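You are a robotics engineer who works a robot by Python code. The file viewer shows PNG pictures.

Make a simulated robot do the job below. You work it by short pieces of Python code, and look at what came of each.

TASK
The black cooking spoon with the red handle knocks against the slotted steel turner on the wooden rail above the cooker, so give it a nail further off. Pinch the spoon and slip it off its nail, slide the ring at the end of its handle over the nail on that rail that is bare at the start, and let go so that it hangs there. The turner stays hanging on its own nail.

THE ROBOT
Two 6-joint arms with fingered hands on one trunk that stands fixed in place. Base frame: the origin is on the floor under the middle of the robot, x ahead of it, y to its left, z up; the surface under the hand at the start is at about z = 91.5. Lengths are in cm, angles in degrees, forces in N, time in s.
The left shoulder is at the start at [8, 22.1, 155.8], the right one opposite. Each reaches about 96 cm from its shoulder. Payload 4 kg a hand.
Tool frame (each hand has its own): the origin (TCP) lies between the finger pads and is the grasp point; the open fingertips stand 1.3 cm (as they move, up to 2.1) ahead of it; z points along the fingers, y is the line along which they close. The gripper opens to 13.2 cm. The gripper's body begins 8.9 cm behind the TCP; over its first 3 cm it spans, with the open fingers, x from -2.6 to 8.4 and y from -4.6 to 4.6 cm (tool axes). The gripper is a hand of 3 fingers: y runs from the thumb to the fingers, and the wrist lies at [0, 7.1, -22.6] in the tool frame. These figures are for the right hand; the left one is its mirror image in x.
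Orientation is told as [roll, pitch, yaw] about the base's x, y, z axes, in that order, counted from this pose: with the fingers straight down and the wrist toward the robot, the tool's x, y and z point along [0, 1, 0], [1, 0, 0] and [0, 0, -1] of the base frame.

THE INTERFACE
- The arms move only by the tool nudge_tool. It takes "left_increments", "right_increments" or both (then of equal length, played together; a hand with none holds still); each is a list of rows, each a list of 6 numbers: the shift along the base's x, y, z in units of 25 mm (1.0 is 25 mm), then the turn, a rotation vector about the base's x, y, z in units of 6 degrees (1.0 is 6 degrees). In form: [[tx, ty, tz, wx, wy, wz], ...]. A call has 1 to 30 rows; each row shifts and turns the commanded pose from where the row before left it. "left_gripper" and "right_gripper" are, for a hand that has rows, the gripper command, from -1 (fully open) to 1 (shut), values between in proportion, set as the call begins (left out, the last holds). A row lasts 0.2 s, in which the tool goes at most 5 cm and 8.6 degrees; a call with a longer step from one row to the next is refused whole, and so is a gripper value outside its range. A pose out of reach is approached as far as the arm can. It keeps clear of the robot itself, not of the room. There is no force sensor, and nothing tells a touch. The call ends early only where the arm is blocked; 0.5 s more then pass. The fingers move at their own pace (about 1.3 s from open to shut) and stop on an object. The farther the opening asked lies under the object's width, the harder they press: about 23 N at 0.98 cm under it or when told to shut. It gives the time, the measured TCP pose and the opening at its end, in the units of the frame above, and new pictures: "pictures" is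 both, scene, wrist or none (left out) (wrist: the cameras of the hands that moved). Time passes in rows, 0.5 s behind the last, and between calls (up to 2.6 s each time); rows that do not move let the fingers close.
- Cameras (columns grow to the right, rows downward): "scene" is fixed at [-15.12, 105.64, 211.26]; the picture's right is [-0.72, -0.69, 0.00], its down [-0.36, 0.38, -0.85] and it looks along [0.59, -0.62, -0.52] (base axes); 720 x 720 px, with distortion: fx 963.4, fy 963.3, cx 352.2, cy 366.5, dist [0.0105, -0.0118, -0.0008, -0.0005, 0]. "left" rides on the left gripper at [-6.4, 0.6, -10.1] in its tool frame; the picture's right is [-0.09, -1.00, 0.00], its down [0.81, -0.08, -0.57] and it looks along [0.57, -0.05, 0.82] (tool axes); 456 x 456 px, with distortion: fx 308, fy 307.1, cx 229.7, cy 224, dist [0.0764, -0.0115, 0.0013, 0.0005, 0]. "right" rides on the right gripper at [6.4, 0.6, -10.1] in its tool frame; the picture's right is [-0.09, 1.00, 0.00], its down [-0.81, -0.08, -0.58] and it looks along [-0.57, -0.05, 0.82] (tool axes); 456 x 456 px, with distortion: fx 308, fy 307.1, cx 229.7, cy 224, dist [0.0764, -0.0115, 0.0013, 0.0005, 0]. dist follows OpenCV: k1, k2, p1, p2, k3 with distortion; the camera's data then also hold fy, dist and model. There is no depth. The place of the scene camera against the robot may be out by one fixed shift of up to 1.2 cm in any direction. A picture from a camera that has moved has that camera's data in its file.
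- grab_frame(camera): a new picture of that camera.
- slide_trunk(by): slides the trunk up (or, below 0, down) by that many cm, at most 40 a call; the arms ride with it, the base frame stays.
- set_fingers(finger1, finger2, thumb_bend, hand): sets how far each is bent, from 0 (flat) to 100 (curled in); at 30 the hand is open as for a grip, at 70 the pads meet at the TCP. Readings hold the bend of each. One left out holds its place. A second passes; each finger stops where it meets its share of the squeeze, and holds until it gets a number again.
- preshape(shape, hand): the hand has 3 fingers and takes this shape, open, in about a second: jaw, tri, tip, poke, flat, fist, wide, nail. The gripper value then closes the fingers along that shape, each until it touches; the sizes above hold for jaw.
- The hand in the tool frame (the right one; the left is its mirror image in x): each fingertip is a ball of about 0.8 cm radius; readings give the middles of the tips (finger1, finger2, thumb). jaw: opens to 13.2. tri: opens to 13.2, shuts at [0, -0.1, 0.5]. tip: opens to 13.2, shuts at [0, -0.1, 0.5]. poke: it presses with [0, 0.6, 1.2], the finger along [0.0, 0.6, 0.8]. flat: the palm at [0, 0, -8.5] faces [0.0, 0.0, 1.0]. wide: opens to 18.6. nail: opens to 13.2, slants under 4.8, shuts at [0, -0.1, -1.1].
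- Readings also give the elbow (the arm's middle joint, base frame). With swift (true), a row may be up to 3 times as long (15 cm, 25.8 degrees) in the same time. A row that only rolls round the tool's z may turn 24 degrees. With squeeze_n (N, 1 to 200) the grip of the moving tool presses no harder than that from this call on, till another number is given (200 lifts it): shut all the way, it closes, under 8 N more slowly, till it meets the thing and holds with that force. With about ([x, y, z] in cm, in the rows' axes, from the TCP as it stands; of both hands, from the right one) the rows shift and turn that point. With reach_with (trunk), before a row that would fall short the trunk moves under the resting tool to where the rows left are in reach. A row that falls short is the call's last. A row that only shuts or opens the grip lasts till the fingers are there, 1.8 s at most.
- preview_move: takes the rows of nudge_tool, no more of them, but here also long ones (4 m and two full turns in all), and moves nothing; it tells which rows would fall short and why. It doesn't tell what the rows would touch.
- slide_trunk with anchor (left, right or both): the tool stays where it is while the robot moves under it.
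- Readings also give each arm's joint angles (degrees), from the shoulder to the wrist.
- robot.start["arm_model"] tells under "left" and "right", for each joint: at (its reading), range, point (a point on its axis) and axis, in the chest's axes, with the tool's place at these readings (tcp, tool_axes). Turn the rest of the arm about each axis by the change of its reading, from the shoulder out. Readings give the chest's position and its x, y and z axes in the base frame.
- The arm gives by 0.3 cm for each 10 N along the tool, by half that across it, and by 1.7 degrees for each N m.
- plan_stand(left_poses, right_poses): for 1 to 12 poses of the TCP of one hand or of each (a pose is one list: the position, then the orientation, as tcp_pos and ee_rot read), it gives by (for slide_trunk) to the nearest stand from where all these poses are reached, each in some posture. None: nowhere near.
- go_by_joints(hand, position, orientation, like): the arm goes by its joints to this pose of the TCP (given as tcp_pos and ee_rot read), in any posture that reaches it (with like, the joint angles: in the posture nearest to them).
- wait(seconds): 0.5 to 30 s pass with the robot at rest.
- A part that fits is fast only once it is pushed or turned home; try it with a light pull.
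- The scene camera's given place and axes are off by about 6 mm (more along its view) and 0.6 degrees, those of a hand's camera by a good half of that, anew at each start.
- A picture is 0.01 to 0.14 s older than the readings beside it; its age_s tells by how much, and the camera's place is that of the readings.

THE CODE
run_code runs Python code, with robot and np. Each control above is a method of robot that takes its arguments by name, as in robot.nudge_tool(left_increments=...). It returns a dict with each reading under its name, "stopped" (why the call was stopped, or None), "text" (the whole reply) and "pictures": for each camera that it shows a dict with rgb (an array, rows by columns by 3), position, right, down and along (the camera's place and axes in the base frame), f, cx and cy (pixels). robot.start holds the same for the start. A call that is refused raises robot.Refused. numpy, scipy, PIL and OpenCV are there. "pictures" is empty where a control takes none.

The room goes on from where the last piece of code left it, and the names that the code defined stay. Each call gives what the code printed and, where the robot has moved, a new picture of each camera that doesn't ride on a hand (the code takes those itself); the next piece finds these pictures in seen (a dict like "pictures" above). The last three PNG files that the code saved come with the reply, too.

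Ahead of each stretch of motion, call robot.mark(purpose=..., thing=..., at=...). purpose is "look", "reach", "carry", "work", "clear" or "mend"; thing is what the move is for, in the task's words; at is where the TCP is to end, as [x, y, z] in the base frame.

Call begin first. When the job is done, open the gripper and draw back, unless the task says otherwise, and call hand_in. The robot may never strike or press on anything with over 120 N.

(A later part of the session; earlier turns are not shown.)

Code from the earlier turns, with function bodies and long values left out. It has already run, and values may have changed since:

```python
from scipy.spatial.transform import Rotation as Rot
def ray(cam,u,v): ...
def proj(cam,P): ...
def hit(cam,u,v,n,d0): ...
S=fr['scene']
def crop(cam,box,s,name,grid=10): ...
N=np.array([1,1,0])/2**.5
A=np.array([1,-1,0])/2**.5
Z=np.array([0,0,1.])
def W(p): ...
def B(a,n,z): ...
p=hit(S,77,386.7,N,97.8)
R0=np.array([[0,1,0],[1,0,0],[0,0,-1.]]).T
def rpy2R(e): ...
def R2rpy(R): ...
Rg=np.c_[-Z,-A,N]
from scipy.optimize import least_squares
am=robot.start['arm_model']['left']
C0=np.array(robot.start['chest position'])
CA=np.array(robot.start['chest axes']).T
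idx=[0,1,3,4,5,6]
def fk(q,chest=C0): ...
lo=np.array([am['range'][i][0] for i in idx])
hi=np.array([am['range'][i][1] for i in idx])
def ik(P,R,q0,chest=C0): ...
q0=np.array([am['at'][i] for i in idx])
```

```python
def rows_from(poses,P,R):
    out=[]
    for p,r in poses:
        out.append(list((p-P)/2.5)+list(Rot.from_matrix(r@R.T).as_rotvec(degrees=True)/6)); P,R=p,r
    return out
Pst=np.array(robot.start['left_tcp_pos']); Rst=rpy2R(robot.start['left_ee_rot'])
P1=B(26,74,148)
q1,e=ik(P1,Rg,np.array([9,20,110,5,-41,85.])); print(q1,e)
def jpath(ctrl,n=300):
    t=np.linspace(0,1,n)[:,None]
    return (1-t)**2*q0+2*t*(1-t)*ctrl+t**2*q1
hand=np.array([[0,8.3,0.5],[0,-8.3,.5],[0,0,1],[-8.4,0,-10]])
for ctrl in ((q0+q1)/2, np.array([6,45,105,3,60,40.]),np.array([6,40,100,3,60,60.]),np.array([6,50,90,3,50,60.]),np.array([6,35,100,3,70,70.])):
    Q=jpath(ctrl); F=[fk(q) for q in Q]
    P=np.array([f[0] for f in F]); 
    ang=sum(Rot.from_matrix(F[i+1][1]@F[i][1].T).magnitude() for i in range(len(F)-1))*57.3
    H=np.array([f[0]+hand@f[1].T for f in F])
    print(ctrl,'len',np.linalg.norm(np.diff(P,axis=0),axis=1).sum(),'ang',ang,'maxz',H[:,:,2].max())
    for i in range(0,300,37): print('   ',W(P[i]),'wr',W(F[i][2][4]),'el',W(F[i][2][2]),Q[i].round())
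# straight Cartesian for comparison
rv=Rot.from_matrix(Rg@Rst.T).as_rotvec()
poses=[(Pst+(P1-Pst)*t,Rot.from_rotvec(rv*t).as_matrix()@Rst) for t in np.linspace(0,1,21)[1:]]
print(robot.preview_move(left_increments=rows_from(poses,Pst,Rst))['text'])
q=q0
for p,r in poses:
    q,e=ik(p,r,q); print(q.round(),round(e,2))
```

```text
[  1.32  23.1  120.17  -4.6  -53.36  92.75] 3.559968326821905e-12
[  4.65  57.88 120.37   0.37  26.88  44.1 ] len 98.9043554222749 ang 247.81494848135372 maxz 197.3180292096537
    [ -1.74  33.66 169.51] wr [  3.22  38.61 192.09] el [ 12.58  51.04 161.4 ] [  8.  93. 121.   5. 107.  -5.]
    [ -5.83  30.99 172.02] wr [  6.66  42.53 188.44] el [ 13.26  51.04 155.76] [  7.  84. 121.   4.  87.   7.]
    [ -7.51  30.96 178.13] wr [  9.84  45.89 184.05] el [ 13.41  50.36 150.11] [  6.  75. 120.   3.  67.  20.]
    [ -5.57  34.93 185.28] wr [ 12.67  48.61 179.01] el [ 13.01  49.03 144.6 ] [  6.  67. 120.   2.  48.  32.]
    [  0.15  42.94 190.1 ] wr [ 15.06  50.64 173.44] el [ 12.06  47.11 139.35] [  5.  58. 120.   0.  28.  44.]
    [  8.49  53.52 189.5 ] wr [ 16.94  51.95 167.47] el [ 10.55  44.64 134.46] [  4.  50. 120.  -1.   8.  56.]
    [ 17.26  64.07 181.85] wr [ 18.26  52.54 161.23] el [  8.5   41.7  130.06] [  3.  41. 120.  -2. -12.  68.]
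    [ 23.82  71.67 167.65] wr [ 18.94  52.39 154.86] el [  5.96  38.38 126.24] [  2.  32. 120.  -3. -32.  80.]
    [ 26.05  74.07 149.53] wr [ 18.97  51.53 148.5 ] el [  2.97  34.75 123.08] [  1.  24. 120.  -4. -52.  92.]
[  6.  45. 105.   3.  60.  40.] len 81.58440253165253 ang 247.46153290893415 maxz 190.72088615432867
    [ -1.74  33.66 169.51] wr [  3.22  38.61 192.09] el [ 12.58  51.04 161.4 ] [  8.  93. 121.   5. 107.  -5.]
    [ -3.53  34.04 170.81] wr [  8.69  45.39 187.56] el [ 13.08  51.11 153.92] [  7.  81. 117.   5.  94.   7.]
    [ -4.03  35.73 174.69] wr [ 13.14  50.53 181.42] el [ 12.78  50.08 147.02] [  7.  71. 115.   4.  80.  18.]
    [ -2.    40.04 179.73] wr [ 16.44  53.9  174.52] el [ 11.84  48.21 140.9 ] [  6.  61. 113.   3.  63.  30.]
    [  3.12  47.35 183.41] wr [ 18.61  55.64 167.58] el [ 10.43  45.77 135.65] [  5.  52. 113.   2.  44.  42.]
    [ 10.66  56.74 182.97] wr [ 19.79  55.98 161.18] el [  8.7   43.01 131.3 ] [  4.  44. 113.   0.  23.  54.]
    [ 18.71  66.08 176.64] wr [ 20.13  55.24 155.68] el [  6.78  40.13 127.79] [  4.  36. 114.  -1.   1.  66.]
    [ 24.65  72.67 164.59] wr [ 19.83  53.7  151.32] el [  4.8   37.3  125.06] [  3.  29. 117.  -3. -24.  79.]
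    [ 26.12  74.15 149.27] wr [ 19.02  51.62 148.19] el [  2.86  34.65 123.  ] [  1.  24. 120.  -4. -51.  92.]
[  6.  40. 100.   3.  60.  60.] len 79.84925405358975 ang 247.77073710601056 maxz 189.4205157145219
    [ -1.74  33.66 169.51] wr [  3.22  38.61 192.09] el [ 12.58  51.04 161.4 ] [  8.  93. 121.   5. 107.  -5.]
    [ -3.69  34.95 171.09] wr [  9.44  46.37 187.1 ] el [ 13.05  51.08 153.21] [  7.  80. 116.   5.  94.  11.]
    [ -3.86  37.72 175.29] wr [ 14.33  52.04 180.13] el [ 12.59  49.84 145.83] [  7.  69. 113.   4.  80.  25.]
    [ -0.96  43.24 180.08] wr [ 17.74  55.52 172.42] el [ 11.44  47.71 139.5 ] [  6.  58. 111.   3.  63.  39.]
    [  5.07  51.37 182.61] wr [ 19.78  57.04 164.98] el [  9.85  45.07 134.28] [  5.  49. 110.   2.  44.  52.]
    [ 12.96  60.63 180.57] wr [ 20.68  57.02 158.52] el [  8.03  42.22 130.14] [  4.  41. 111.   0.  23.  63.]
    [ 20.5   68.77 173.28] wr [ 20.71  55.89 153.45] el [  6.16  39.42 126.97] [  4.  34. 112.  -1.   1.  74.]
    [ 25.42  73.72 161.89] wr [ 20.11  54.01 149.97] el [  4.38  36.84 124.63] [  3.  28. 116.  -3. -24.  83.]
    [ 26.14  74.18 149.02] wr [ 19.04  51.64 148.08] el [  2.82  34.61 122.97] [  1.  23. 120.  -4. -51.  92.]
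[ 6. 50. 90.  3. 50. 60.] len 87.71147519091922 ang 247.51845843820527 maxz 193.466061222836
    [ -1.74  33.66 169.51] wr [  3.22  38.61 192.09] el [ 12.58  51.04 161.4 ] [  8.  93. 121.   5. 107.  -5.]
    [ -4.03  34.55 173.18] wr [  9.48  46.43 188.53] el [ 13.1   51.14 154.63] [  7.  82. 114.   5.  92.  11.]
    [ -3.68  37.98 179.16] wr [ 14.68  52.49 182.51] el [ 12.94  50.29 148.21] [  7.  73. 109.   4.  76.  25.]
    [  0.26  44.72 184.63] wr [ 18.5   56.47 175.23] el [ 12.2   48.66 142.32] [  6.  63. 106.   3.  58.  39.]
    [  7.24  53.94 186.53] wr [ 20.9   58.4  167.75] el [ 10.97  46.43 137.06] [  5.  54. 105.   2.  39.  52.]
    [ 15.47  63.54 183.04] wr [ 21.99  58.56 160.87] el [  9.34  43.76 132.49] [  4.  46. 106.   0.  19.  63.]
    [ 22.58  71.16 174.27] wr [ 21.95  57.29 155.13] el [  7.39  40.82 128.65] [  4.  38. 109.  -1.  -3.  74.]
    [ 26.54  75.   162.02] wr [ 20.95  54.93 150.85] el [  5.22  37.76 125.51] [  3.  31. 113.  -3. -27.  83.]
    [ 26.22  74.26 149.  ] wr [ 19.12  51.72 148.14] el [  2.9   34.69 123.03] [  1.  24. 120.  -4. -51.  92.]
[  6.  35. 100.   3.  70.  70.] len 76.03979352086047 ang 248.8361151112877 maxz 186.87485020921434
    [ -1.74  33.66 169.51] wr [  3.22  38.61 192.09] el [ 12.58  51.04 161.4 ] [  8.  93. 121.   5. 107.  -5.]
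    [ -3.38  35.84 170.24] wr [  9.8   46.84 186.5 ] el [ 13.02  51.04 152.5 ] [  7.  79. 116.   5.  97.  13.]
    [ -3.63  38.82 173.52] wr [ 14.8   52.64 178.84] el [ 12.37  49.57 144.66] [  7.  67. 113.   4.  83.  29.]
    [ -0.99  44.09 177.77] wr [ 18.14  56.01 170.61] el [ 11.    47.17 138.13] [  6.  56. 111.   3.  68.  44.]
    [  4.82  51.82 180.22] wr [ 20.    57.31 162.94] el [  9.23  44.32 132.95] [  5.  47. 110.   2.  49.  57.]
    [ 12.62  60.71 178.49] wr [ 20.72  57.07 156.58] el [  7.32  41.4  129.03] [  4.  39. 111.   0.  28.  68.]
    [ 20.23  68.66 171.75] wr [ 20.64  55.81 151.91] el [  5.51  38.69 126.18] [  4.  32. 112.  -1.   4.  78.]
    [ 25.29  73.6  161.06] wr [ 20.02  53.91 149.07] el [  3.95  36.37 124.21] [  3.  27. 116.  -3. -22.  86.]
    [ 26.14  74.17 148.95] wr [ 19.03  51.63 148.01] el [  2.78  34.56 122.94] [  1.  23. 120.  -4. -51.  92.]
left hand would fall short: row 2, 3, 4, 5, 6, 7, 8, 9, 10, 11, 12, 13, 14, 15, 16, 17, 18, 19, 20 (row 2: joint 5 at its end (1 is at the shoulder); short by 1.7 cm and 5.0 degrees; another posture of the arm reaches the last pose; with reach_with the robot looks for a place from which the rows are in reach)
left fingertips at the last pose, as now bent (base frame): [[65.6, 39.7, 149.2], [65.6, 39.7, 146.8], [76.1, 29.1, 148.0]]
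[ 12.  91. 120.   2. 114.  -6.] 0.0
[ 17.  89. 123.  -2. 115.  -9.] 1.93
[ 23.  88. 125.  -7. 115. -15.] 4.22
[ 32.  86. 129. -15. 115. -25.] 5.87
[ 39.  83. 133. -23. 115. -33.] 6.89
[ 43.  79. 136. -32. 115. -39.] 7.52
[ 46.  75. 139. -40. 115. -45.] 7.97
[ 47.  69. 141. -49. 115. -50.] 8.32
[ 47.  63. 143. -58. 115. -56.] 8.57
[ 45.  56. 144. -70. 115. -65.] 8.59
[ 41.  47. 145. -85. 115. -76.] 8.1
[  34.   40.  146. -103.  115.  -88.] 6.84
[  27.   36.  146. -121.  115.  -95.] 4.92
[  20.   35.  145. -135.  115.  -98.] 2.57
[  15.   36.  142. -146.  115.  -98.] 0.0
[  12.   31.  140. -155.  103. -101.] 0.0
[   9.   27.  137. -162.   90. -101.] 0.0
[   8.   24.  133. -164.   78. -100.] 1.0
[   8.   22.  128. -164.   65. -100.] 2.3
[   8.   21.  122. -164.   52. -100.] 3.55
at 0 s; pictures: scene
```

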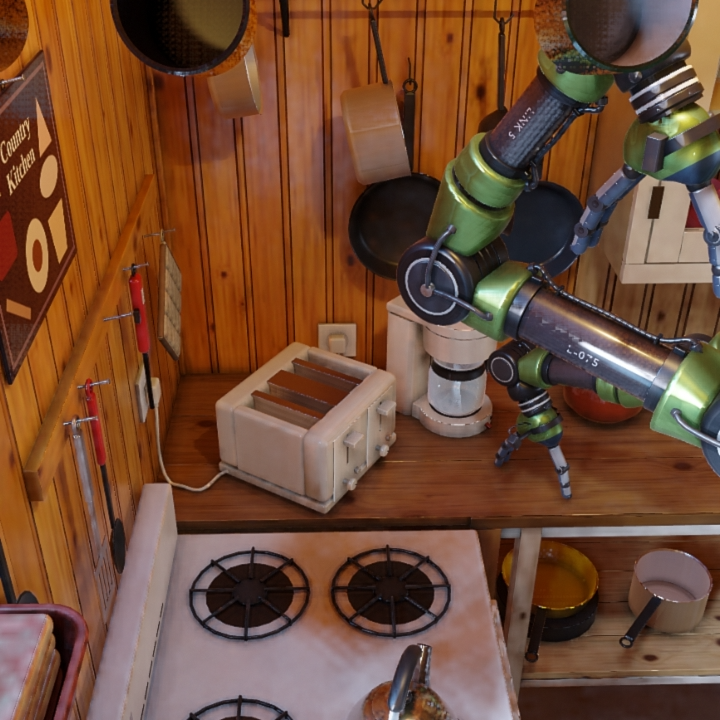

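```python
P1=B(27,73,146)
q1,e=ik(P1,Rg,np.array([9,20,110,5,-41,85.])); print(q1,e)
Q=jpath(np.array([2,37,100,1,68,66.]),1500); F=[fk(q) for q in Q]
t=np.linspace(0,1,len(F))
Pp=np.array([f[0] for f in F]); Rp=[Rot.from_matrix(f[1]).as_matrix() for f in F]
dP=Pst-Pp[0]; dR=Rot.from_matrix(Rst@Rp[0].T).as_rotvec()
Pp=Pp+dP*(1-t[:,None]); Rp=[Rot.from_rotvec(dR*(1-tt)).as_matrix()@r for tt,r in zip(t,Rp)]
Rp[-1]=Rg; Pp[-1]=P1
c=np.r_[0,np.cumsum([max(np.linalg.norm(Pp[i+1]-Pp[i])/4.8,Rot.from_matrix(Rp[i+1]@Rp[i].T).magnitude()*57.3/8.45) for i in range(len(F)-1)])]
print(c[-1])
ii=[int(np.argmin(abs(c-x))) for x in np.linspace(0,c[-1],31)[1:]]
rows1=rows_from([(Pp[i],Rp[i]) for i in ii],Pst,Rst)
r_=np.array(rows1); print(np.linalg.norm(r_[:,:3],axis=1).max()*2.5,np.linalg.norm(r_[:,3:],axis=1).max()*6)
for i in ii: print(W(Pp[i]),Q[i].round(1))
print(robot.preview_move(left_increments=rows1)['text'])
```

```text
[ -0.62  20.82 119.36  -7.31 -50.41  94.68] 8.172693337768084e-13
29.453075605581954
3.850692791657331 8.438236428237756
[ -1.79  34.45 169.41] [  7.6  89.1 119.3   5.  104.5  -0.1]
[ -2.18  34.87 169.57] [  7.2  85.7 118.1   4.8 101.8   4.3]
[ -2.52  35.29 169.91] [  6.9  82.3 117.    4.5  98.9   8.6]
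[ -2.8   35.75 170.43] [  6.5  79.1 115.9   4.2  95.8  12.8]
[ -2.97  36.28 171.14] [  6.1  75.9 115.    3.8  92.6  17. ]
[ -3.01  36.92 172.02] [  5.8  72.7 114.1   3.5  89.1  21.1]
[ -2.88  37.68 173.02] [  5.5  69.6 113.3   3.2  85.5  25.1]
[ -2.56  38.59 174.11] [  5.1  66.7 112.6   2.8  81.8  28.9]
[ -2.02  39.69 175.27] [  4.8  63.7 112.    2.5  77.8  32.8]
[ -1.26  40.94 176.42] [  4.5  61.  111.5   2.1  73.8  36.5]
[ -0.25  42.41 177.54] [  4.2  58.2 111.    1.8  69.5  40.2]
[  0.96  44.02 178.53] [  3.9  55.6 110.6   1.4  65.1  43.7]
[  2.43  45.84 179.39] [  3.6  53.  110.3   1.   60.4  47.2]
[  4.14  47.85 180.05] [  3.3  50.4 110.1   0.6  55.5  50.7]
[  6.    49.95 180.43] [  3.   48.  110.    0.2  50.5  54. ]
[  8.05  52.2  180.51] [  2.7  45.6 110.   -0.2  45.3  57.3]
[ 10.18  54.47 180.25] [  2.4  43.3 110.   -0.7  39.9  60.5]
[ 12.47  56.87 179.6 ] [  2.1  41.  110.2  -1.1  34.2  63.7]
[ 14.74  59.2  178.57] [  1.9  38.9 110.4  -1.5  28.4  66.7]
[ 17.02  61.53 177.12] [  1.6  36.8 110.7  -2.   22.3  69.7]
[ 19.21  63.76 175.26] [  1.4  34.8 111.1  -2.5  16.   72.6]
[ 21.25  65.84 173.02] [  1.1  33.  111.7  -3.    9.6  75.4]
[ 23.13  67.78 170.38] [  0.9  31.1 112.3  -3.5   2.8  78.1]
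[ 24.73  69.44 167.47] [  0.6  29.4 113.   -4.   -4.   80.7]
[ 26.07  70.9  164.17] [  0.4  27.7 113.8  -4.5 -11.3  83.3]
[ 27.04  72.02 160.71] [  0.2  26.2 114.7  -5.1 -18.6  85.8]
[ 27.65  72.83 157.05] [ -0.   24.7 115.7  -5.6 -26.3  88.2]
[ 27.85  73.26 153.38] [ -0.2  23.3 116.8  -6.2 -34.1  90.4]
[ 27.63  73.33 149.65] [ -0.4  22.  118.   -6.7 -42.1  92.6]
[ 27.  73. 146.] [ -0.6  20.8 119.4  -7.3 -50.4  94.7]
every row is in reach
left fingertips at the last pose, as now bent (base frame): [[65.6, 38.2, 147.2], [65.6, 38.2, 144.8], [76.1, 27.6, 146.0]]
at 0 s; pictures: scene
```

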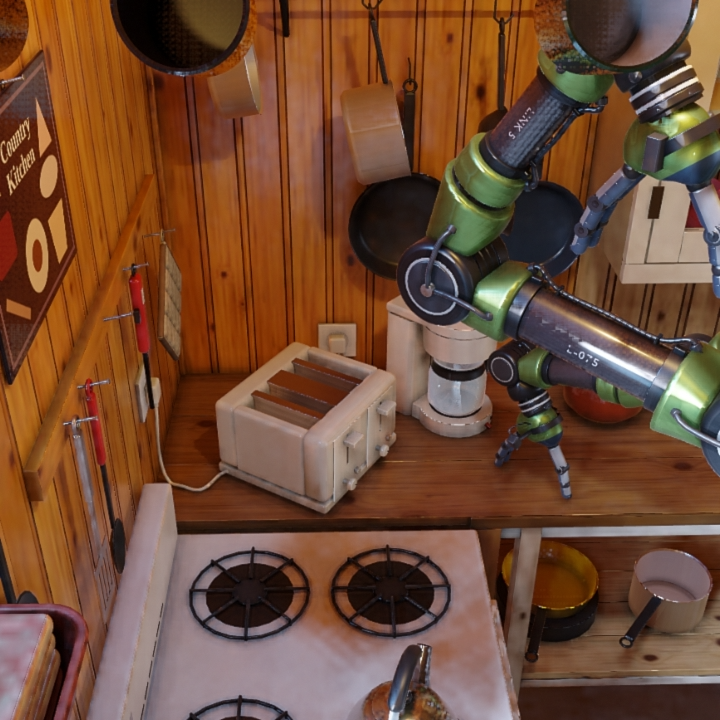

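```python
robot.mark(purpose="reach",thing="the black cooking spoon with the red handle",at=[float(x) for x in P1])
r=robot.nudge_tool(left_increments=rows1,left_gripper=0.2,pictures="both")
print(r['text'])
V=[r['pictures']['left']]; SS=[r['pictures']['scene']]; RD=[r]
print(W(r['left_tcp_pos']))
crop(V[0],(0,0,456,456),2,'a.png',20)
```

```text
t: 7.3
left_tcp_pos: [70.48, 32.64, 145.91]
left_ee_rot: [-90.2, -0.2, 135.1]
left_finger_gap: 5.3
left_shape: jaw
left_bend: [55.0, 55.0, 54.0]
left_fingertips: [[-1.2, 3.42, 0.51], [1.3, 3.4, 0.54], [-0.06, -3.54, 0.43]]
left_joint angles: [-0.6, 20.1, 0.0, 120.7, -7.1, -50.9, 94.2]
left_elbow: [24.46, 22.18, 121.95]
right_tcp_pos: [60.05, -22.11, 94.28]
right_ee_rot: [0.0, 0.1, 0.0]
right_finger_gap: 13.2
right_shape: jaw
right_bend: [30.0, 30.0, 30.0]
right_fingertips: [[1.24, 7.34, 0.48], [-1.23, 7.36, 0.53], [0.02, -7.5, 0.41]]
right_joint angles: [0.0, 39.1, 0.0, 36.5, 0.0, -115.6, 0.0]
right_elbow: [34.59, -22.42, 129.19]
left joints allow a turn about the tool's z of: [300.0, -40.0]
trunk travel left (down, up): [-81.1, 2.9]
chest position: [0.56, -0.06, 155.85]
chest axes: [[1.0, 0.0, -0.0032], [0.0, 1.0, 0.0], [0.0032, 0.0, 1.0]]
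[ 26.76  72.92 145.91]
at 7 s; pictures: scene, a.png
```

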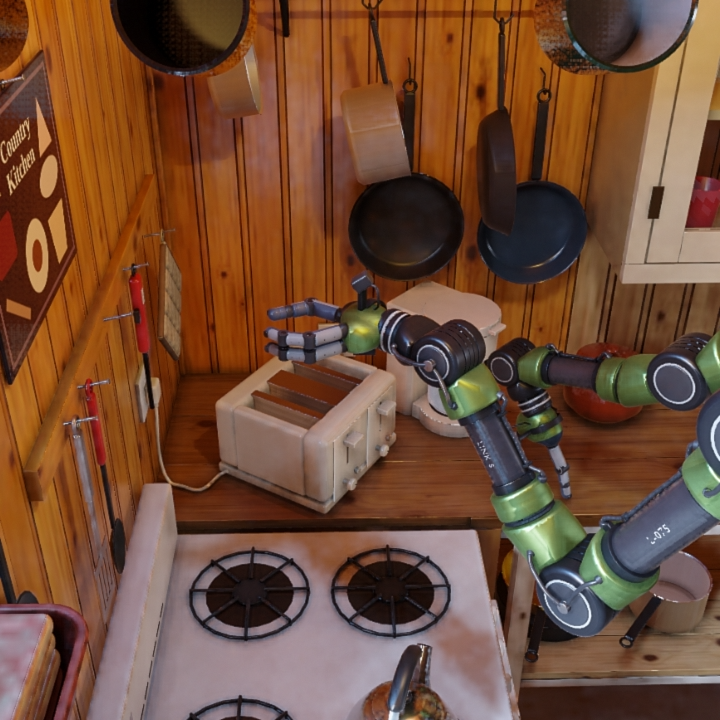

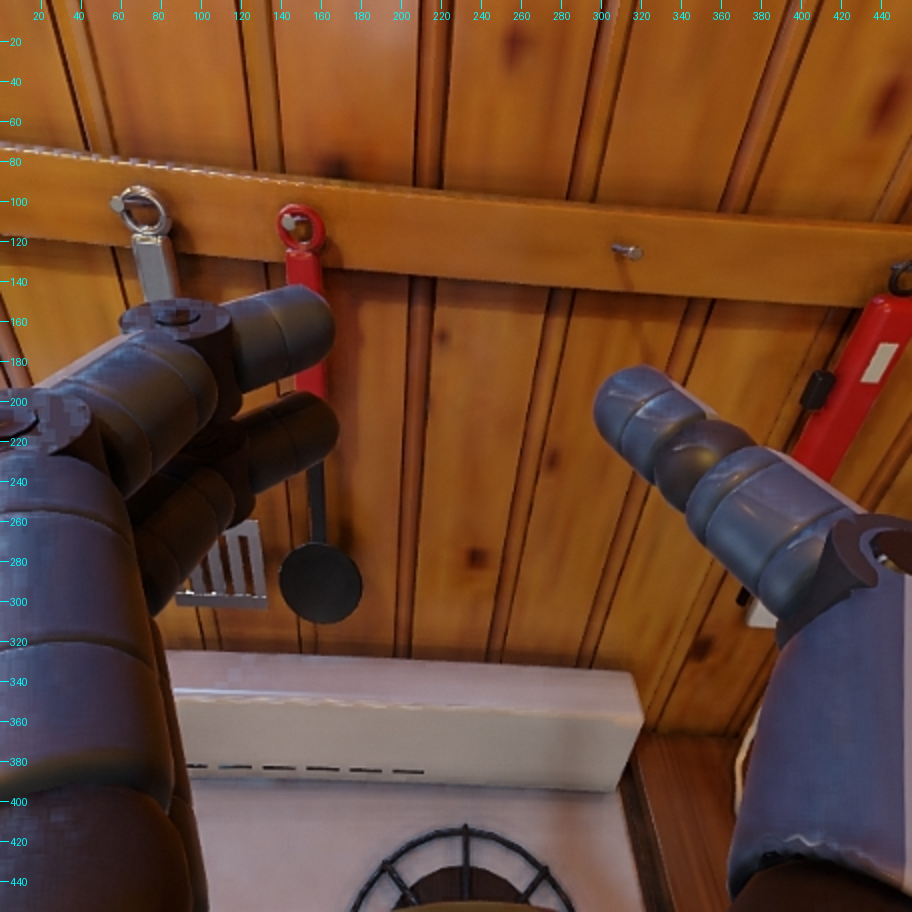

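```python
crop(V[0],(40,80,180,150),7,'a.png',10)
crop(V[0],(290,105,335,145),16,'b.png',5)
crop(SS[0],(255,290,335,370),10,'c.png',10)
Pc=np.array(r['left_tcp_pos']); Rc=rpy2R(r['left_ee_rot'])
print(proj(SS[0],Pc+np.array(r['left_fingertips'])@Rc.T))
print(proj(V[0],Pc+np.array(r['left_fingertips'])@Rc.T))
print({k:v for k,v in V[0].items() if k!='rgb'})
```

```text
[[262.81 350.52]
 [263.44 366.77]
 [266.62 332.08]]
[[139.48 168.56]
 [144.88 223.45]
 [317.66 210.06]]
{'position': array([ 63.  ,  25.94, 152.25]), 'right': array([ 0.7 , -0.71,  0.09]), 'down': array([-0.35, -0.46, -0.82]), 'along': array([ 0.62,  0.54, -0.57]), 'f': 308.0, 'cx': 229.7, 'cy': 224.0, 'fy': 307.1, 'dist': array([ 0.08, -0.01,  0.  ,  0.  ,  0.  ]), 'model': 'radial', 'age_s': 0.094}
at 7 s; pictures: a.png, b.png, c.png
```

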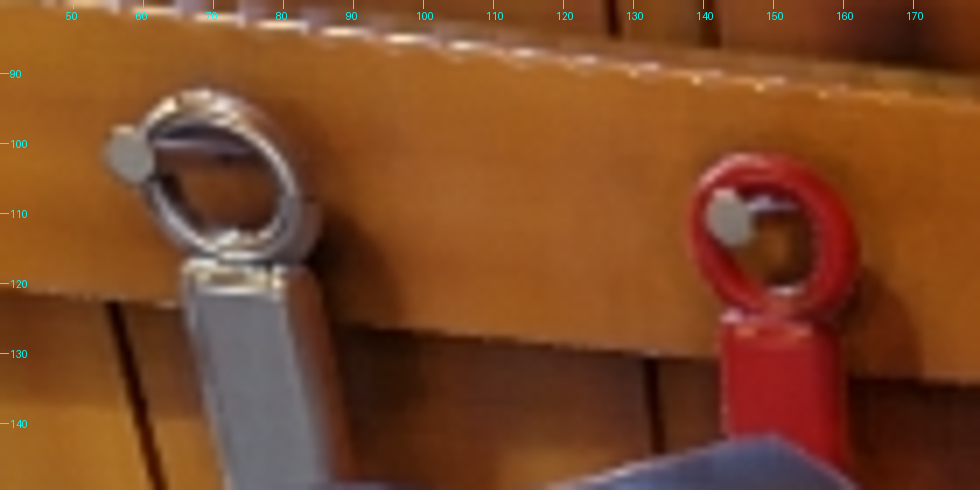

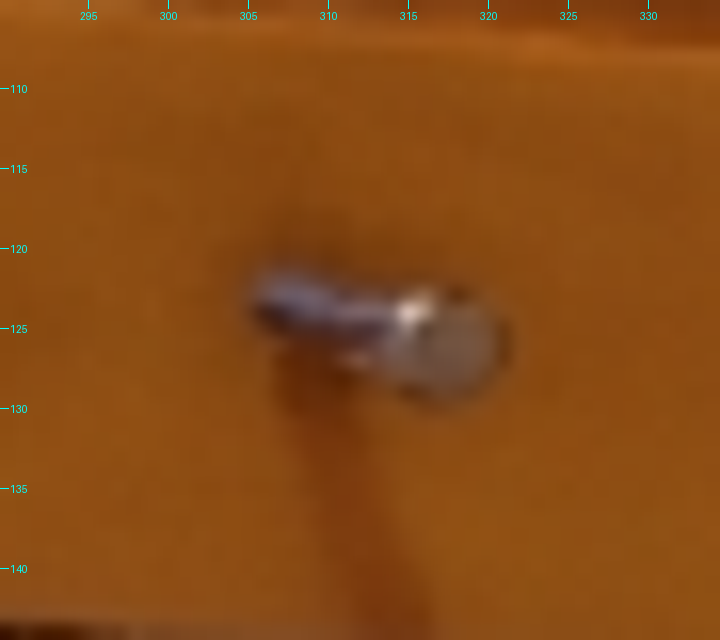

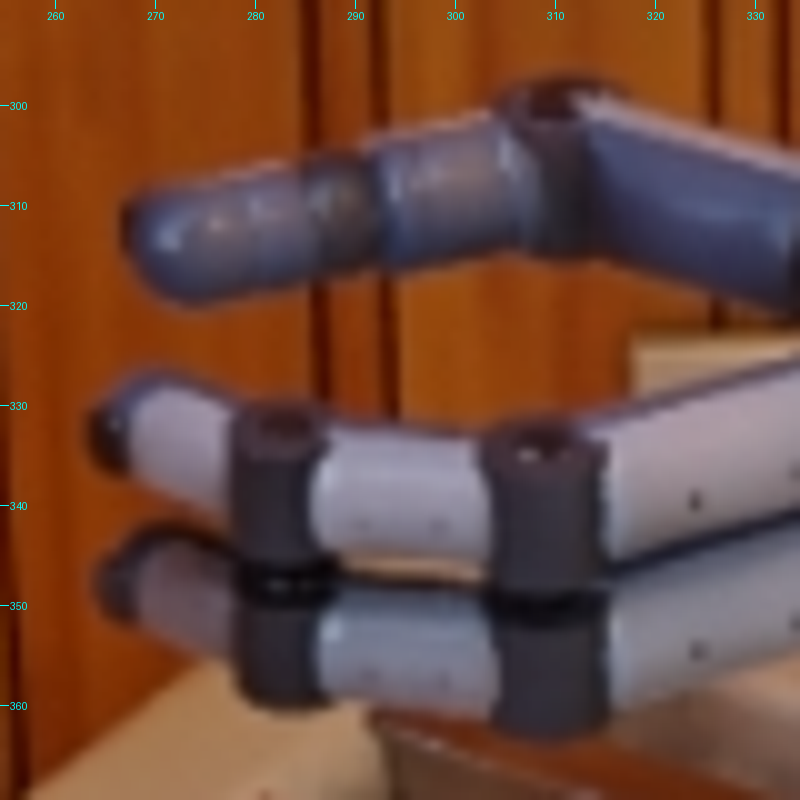

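```python
def tri(rays):
    M=np.zeros((3,3)); b=np.zeros(3)
    for o,d in rays:
        Pm=np.eye(3)-np.outer(d,d); M+=Pm; b+=Pm@o
    p=np.linalg.solve(M,b)
    return p,[float(np.linalg.norm(np.cross(p-o,d)).round(2)) for o,d in rays]
obsS=dict(turner_head=(96.5,417.6),spoon_head=(108.5,381),bare_head=(132.5,312.4),spoon_root=(77,386.7),bare_root=(103,319.3),turner_root=(63,423.5),spoon_ring=(88.7,386))
obs0=dict(turner_head=(58.2,101.6),spoon_head=(143.8,110.5),bare_head=(317.4,126.2),bare_root=(307.3,123.3),turner_root=(74,101),spoon_ring=(149.8,113))
for k in obs0:
    u,v=obsS[k]
    p,e=tri([ray(S,u-6.5,v+18.2),ray(V[0],*obs0[k])]); print(k,W(p),e)
    p,e=tri([ray(S,u,v),ray(V[0],*obs0[k])]); print('     raw',W(p),e)
Pr=np.array(r['right_tcp_pos']); Rr=rpy2R(r['right_ee_rot'])
print(proj(S,Pr+np.array(r['right_fingertips'])@Rr.T))
crop(S,(485,440,585,510),9,'a.png',10)
crop(V[0],(110,130,190,250),8,'b.png',10)
crop(V[0],(285,170,365,250),8,'c.png',10)
```

```text
turner_head [ 10.71  93.92 143.06] [0.24, 0.24]
     raw [ 11.76  92.83 144.12] [0.57, 0.57]
spoon_head [ 18.59  93.99 143.12] [0.18, 0.18]
     raw [ 19.36  92.8  144.34] [0.77, 0.77]
bare_head [ 35.79  93.9  143.32] [0.02, 0.02]
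     raw [ 35.9   92.63 144.82] [1.25, 1.25]
bare_root [ 35.9   98.29 142.23] [0.04, 0.04]
     raw [ 36.06  96.99 143.73] [1.19, 1.19]
turner_root [ 10.45  97.95 142.27] [0.09, 0.09]
     raw [ 11.44  96.86 143.34] [0.74, 0.74]
spoon_ring [ 18.61  96.61 142.26] [0.08, 0.08]
     raw [ 19.36  95.41 143.5 ] [0.87, 0.87]
[[495.73 481.78]
 [503.17 476.27]
 [564.07 512.81]]
at 7 s; pictures: a.png, b.png, c.png
```

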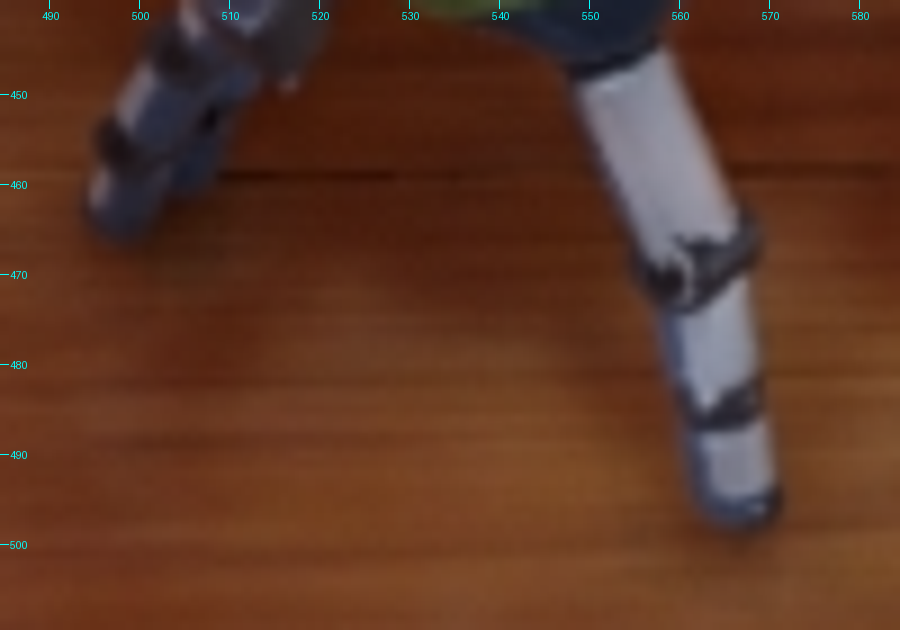

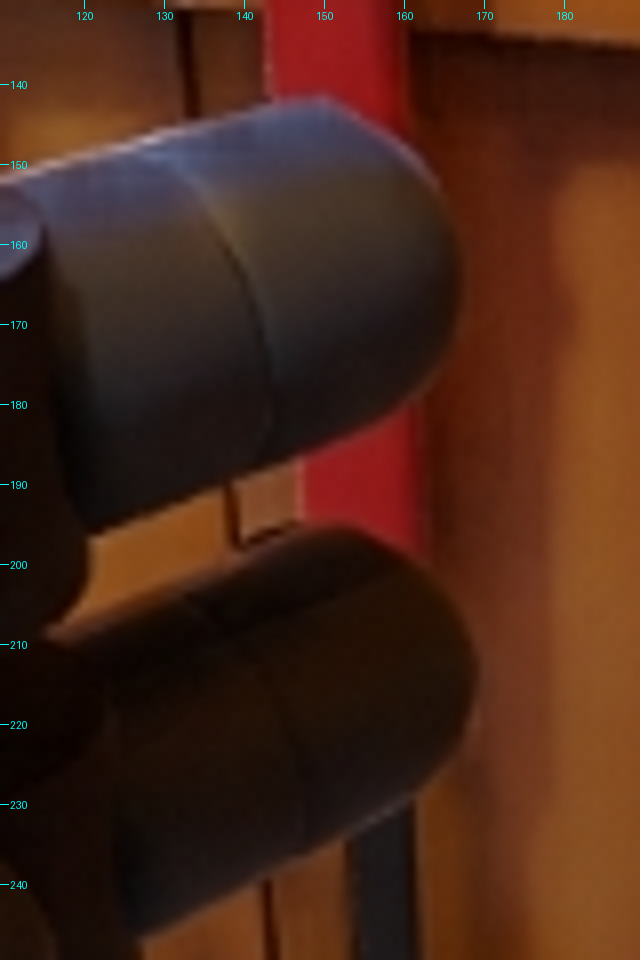

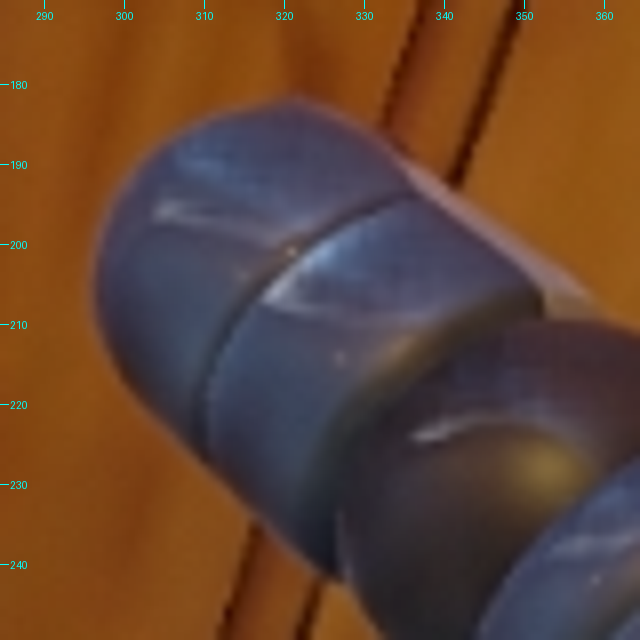

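```python
Pcmd=P1.copy(); Rcmd=Rg.copy()
def go(pts,Rs=None,**kw):
    global Pcmd,Rcmd
    if Rs is None: Rs=[Rcmd]*len(pts)
    rows=rows_from(list(zip(pts,Rs)),Pcmd,Rcmd)
    r=robot.nudge_tool(left_increments=[[float(x) for x in w] for w in rows],**kw)
    Pcmd=np.array(pts[-1]); Rcmd=Rs[-1]
    print('stopped',r['stopped'],'t',r['t'],'cmd',W(Pcmd),'meas',W(r['left_tcp_pos']),r['left_ee_rot'],'gap',r['left_finger_gap'],r['left_fingertips'],r['left_joint angles'],r['chest position'])
    return r
def bez(ctrl,n,ease=True):
    t=np.linspace(0,1,n+1)[1:]
    if ease: t=0.5*t+0.5*(3*t**2-2*t**3)
    out=[]
    for s in t:
        c=[np.array(x,float) for x in ctrl]
        while len(c)>1: c=[(1-s)*c[i]+s*c[i+1] for i in range(len(c)-1)]
        out.append(c[0])
    return out
P2=B(18.75,87.5,137.8)
robot.mark(purpose="reach",thing="the black cooking spoon with the red handle",at=[float(x) for x in P2])
r=go(bez([Pcmd,B(19.5,79,138.5),P2],8),pictures="both")
V.append(r['pictures']['left']); SS.append(r['pictures']['scene']); RD.append(r)
crop(V[1],(0,0,456,456),2,'a.png',20)
```

```text
stopped None t 9.5 cmd [ 18.75  87.5  137.8 ] meas [ 18.52  87.41 137.94] [-90.2, -0.2, 135.1] gap 5.3 [[-1.2, 3.42, 0.51], [1.3, 3.4, 0.54], [-0.06, -3.54, 0.43]] [18.9, 21.9, 0.0, 101.3, 24.4, -35.5, 69.5] [0.58, 0.01, 155.85]
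at 10 s; pictures: scene, a.png
```

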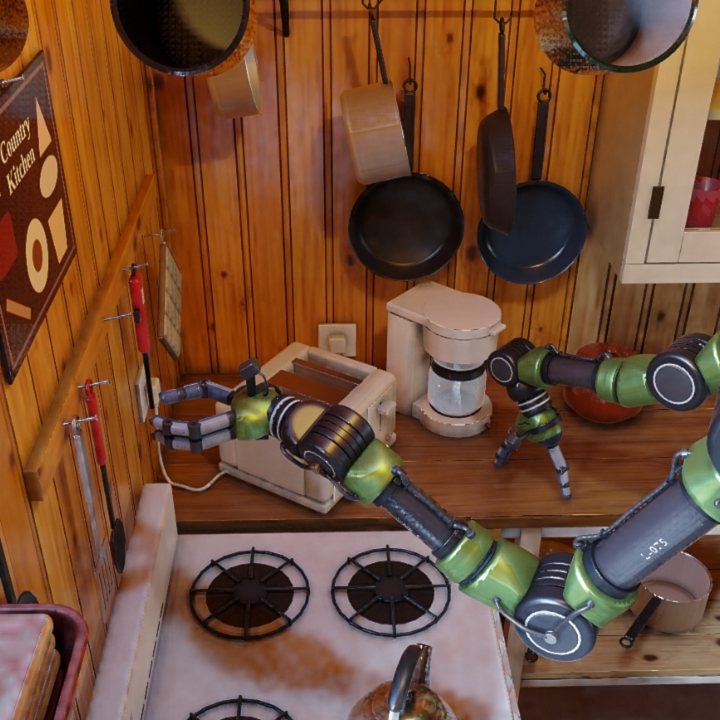

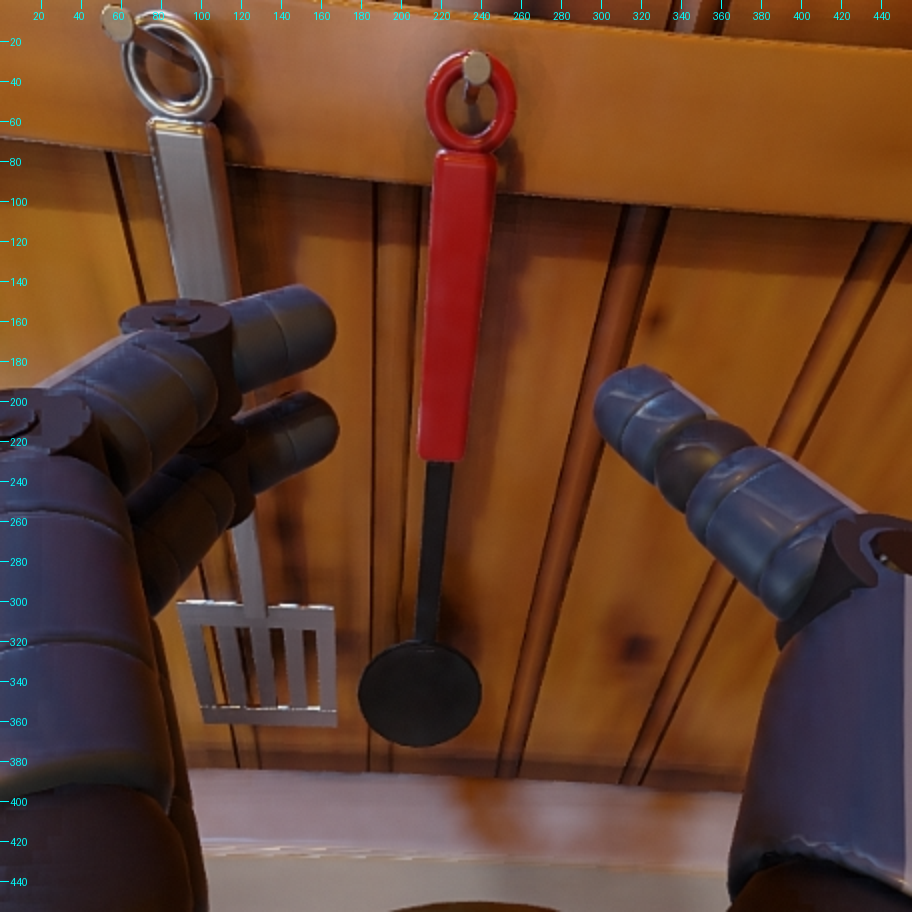

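```python
crop(V[1],(200,10,280,90),11,'a.png',5)
crop(V[1],(40,0,120,80),11,'b.png',5)
crop(SS[1],(140,375,210,455),11,'c.png',5)
Pc=np.array(r['left_tcp_pos']); Rc=rpy2R(r['left_ee_rot'])
print(proj(SS[1],Pc+np.array(r['left_fingertips'])@Rc.T))
```

```text
[[148.25 438.37]
 [150.11 454.09]
 [157.95 415.04]]
at 10 s; pictures: a.png, b.png, c.png
```

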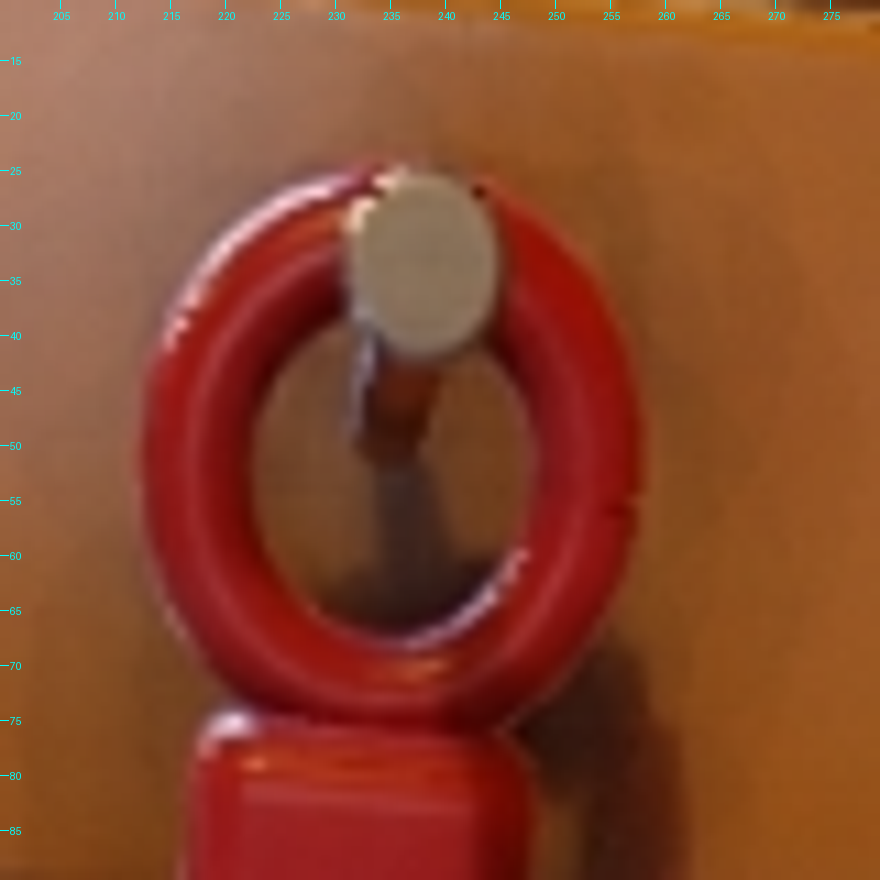

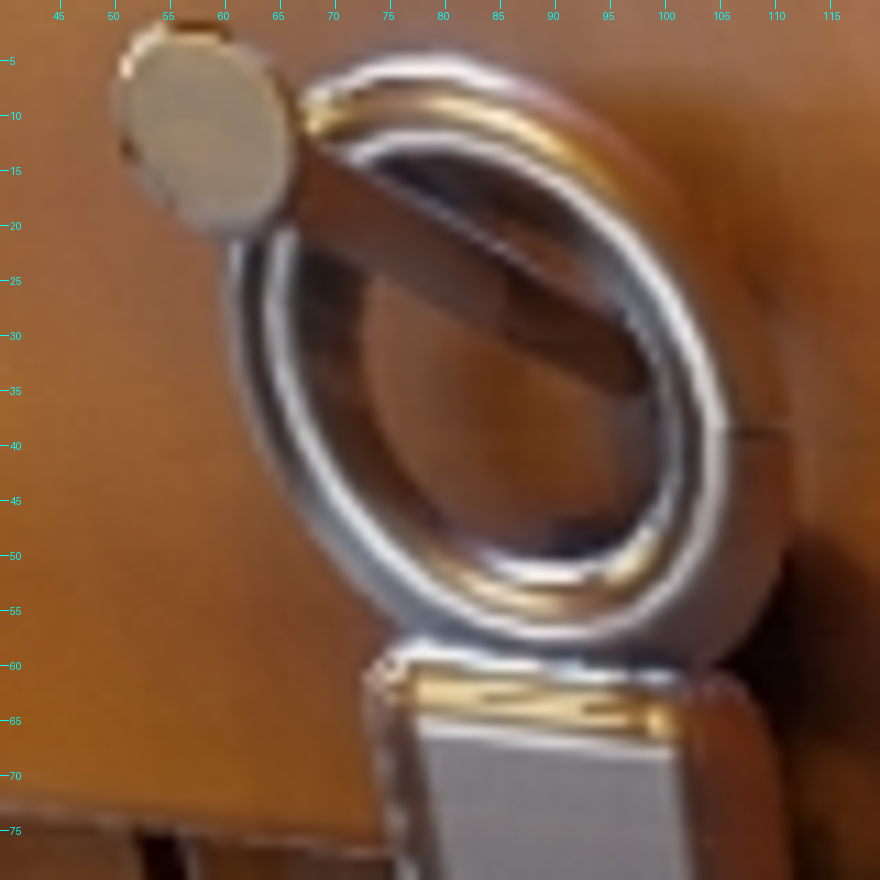

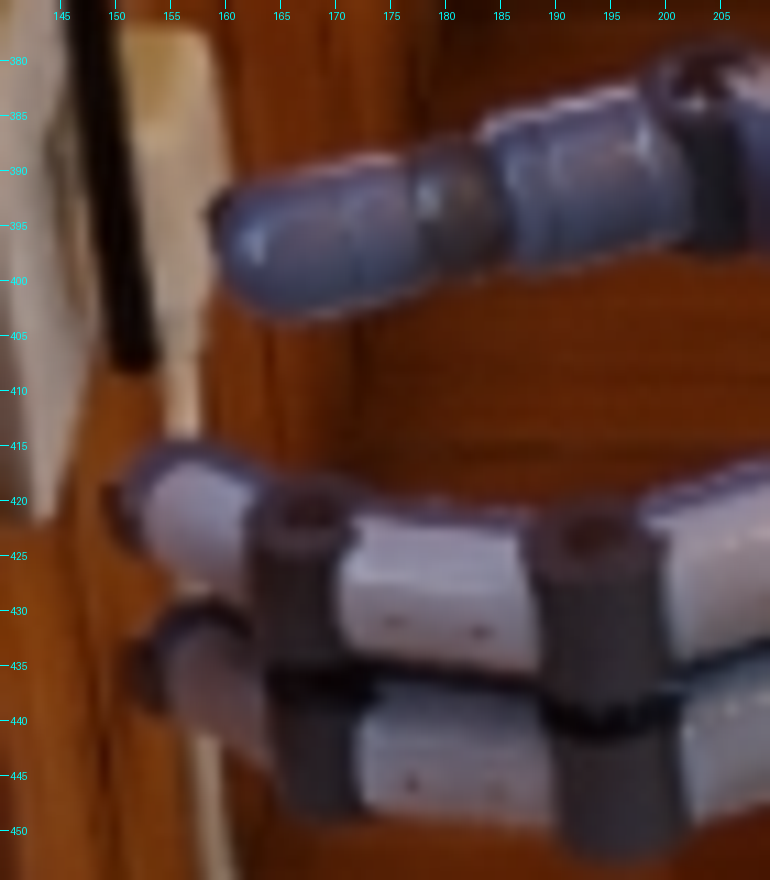

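```python
def pose(r): return np.array(r['left_tcp_pos']),rpy2R(r['left_ee_rot'])
def adj(cam,x):
    c=dict(cam); M=np.array([cam['right'],cam['down'],cam['along']]).T
    c['position']=np.array(cam['position'])+M@x[:3]
    M2=M@Rot.from_rotvec(np.radians(x[3:6])).as_matrix()
    c['right'],c['down'],c['along']=M2.T
    return c
def tips(r,h='left'):
    return np.array(r[h+'_tcp_pos'])+np.array(r[h+'_fingertips'])@rpy2R(r[h+'_ee_rot']).T
knownS=[(tips(RD[0]),[(269.3,332.5),(270,348.5),(273,313.8)]),(tips(RD[1]),[(156,420.5),(157.7,435.8),(165.3,397.3)]),(tips(RD[0],'right')[[0,2]],[(498,462.5),(566.3,494.3)])]
knownV=[(0,tips(RD[0]),[(146.5,163.5),(150.5,213.5),(316.5,203.5)])]
obsS.update(handle_bot=(101.2,463),bowl=(118.7,545.5))
obs0.update(bowl=(159.7,290.5))
obs1=dict(turner_head=(58.3,11),spoon_head=(238,33.7),spoon_ring=(235.2,51),spoon_root=(235,47.5),turner_root=(98,31.5),handle_bot=(220,226.5),bowl=(209.3,345.5))
OBS=[obs0,obs1]
def BA(verbose=True):
    names=[k for k in obsS if any(k in o for o in OBS)]
    def unpack(x): return x[:6],x[6:12],{k:x[12+3*i:15+3*i] for i,k in enumerate(names)}
    def f(x):
        xs,xv,pt=unpack(x); Sc=adj(S,xs); Vc=[adj(v,xv) for v in V]
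        res=[xs[:3]/1.0,xs[3:]/0.5,xv[:3]/0.25,xv[3:]/0.3]
        for P,uv in knownS: res.append(((proj(Sc,P)-uv)/0.8).ravel())
        for i,P,uv in knownV: res.append(((proj(Vc[i],P)-uv)/3.0).ravel())
        for k in names:
            sg=2.5 if k in('bowl','handle_bot','spoon_root','turner_root') else 1
            res.append((proj(Sc,pt[k])[0]-obsS[k])/(0.7*sg))
            for v,o in zip(Vc,OBS):
                if k in o: res.append((proj(v,pt[k])[0]-o[k])/(1.0*sg))
        return np.concatenate(res)
    x0=np.r_[np.zeros(12),np.concatenate([tri([ray(S,obsS[k][0]-7,obsS[k][1]+18)]+[ray(v,*o[k]) for v,o in zip(V,OBS) if k in o])[0] for k in names])]
    s=least_squares(f,x0); xs,xv,pt=unpack(s.x)
    cov=np.linalg.inv(s.jac.T@s.jac)
    if verbose:
        print('scene',xs,'hand',xv,'rms',np.sqrt(np.mean(s.fun**2)),'max',abs(s.fun).max())
        for i,k in enumerate(names): print(k,W(pt[k]),np.sqrt(np.diag(cov)[12+3*i:15+3*i]))
    return xs,xv,pt
xs,xv,pt=BA()
V1=adj(V[1],xv); nr=W(pt['spoon_ring'])[1]
for nm,uv in dict(oL=(212.3,51),oR=(258,51),iL=(222.3,52),iR=(248.3,52),oT=(236,24.5),iB=(235,68),hTL=(217,80),hTR=(247.7,82),hBL=(208.5,224),hBR=(231.5,226)).items(): print(nm,W(hit(V1,*uv,N,nr)))
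nh=W(pt['spoon_head'])[1]
print(W(hit(V1,231,33.5,N,nh)),W(hit(V1,245,33.5,N,nh)))
Sc=adj(S,xs)
for uv in [(87.5,410),(97,410),(94,445),(103.5,445)]: print(W(hit(Sc,*uv,A,18.6)))
for uv in [(235,11),(280,101),(400,108)]: print('rail',W(hit(V1,*uv,N,98.1)))
```

```text
scene [-1.36  0.04 -0.4  -1.06  0.22  0.05] hand [-0.08  0.33 -0.43  0.16 -0.07 -0.12] rms 0.5492406352230148 max 2.1239805530120552
turner_head [ 10.35  93.98 143.14] [0.09 0.1  0.08]
spoon_head [ 18.36  94.02 143.16] [0.1  0.09 0.08]
bare_head [ 35.78  93.81 143.3 ] [0.19 0.11 0.14]
spoon_root [ 18.36  98.16 142.24] [0.22 0.19 0.14]
bare_root [ 35.88  98.19 142.23] [0.2  0.12 0.15]
turner_root [ 10.38  98.14 142.21] [0.16 0.2  0.12]
spoon_ring [ 18.37  96.66 142.23] [0.11 0.09 0.08]
handle_bot [ 18.33  96.84 129.98] [0.27 0.19 0.26]
bowl [ 18.34  96.46 114.83] [0.28 0.2  0.36]
oL [ 17.09  96.66 142.09]
oR [ 19.61  96.66 142.32]
iL [ 17.65  96.66 142.1 ]
iR [ 19.08  96.66 142.23]
oT [ 18.28  96.66 143.4 ]
iB [ 18.43  96.66 141.39]
hTL [ 17.45  96.66 140.68]
hTR [ 19.24  96.66 140.74]
hBL [ 17.46  96.66 130.38]
hBR [ 19.27  96.66 130.35]
[ 18.03  94.02 143.14] [ 18.68  94.02 143.2 ]
[ 18.6   97.42 138.43]
[ 18.6   96.19 138.41]
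[ 18.6   97.39 132.68]
[ 18.6   96.13 132.66]
rail [ 18.18  98.1  143.93]
rail [ 21.57  98.1  139.55]
rail [ 29.36  98.1  139.7 ]
at 10 s; pictures: none, as the robot has not moved
```

```python
P3=B(18.55,96.3,137.65)
robot.mark(purpose="reach",thing="the black cooking spoon with the red handle",at=[float(x) for x in P3])
r=go(bez([Pcmd,P3],7),pictures="both")
V.append(r['pictures']['left']); SS.append(r['pictures']['scene']); RD.append(r)
crop(V[-1],(0,0,456,456),2,'a.png',20)
crop(SS[-1],(60,360,180,480),8,'b.png',10)
Vc=adj(V[-1],xv)
print({k:proj(Vc,pt[k])[0] for k in ('spoon_head','spoon_ring','spoon_root','handle_bot','bowl')})
```

```text
stopped None t 12.2 cmd [ 18.55  96.3  137.65] meas [ 18.24  96.29 137.64] [-90.2, -0.2, 135.0] gap 5.3 [[-1.2, 3.42, 0.51], [1.3, 3.4, 0.54], [-0.06, -3.54, 0.43]] [23.1, 32.9, 0.0, 82.8, 37.3, -30.9, 56.7] [0.48, 0.08, 155.7]
{'spoon_head': array([258.72,  51.36]), 'spoon_ring': array([248.73,  75.15]), 'spoon_root': array([246.43,  67.16]), 'handle_bot': array([220.21, 316.19]), 'bowl': array([206.29, 445.65])}
at 12 s; pictures: scene, a.png, b.png
```

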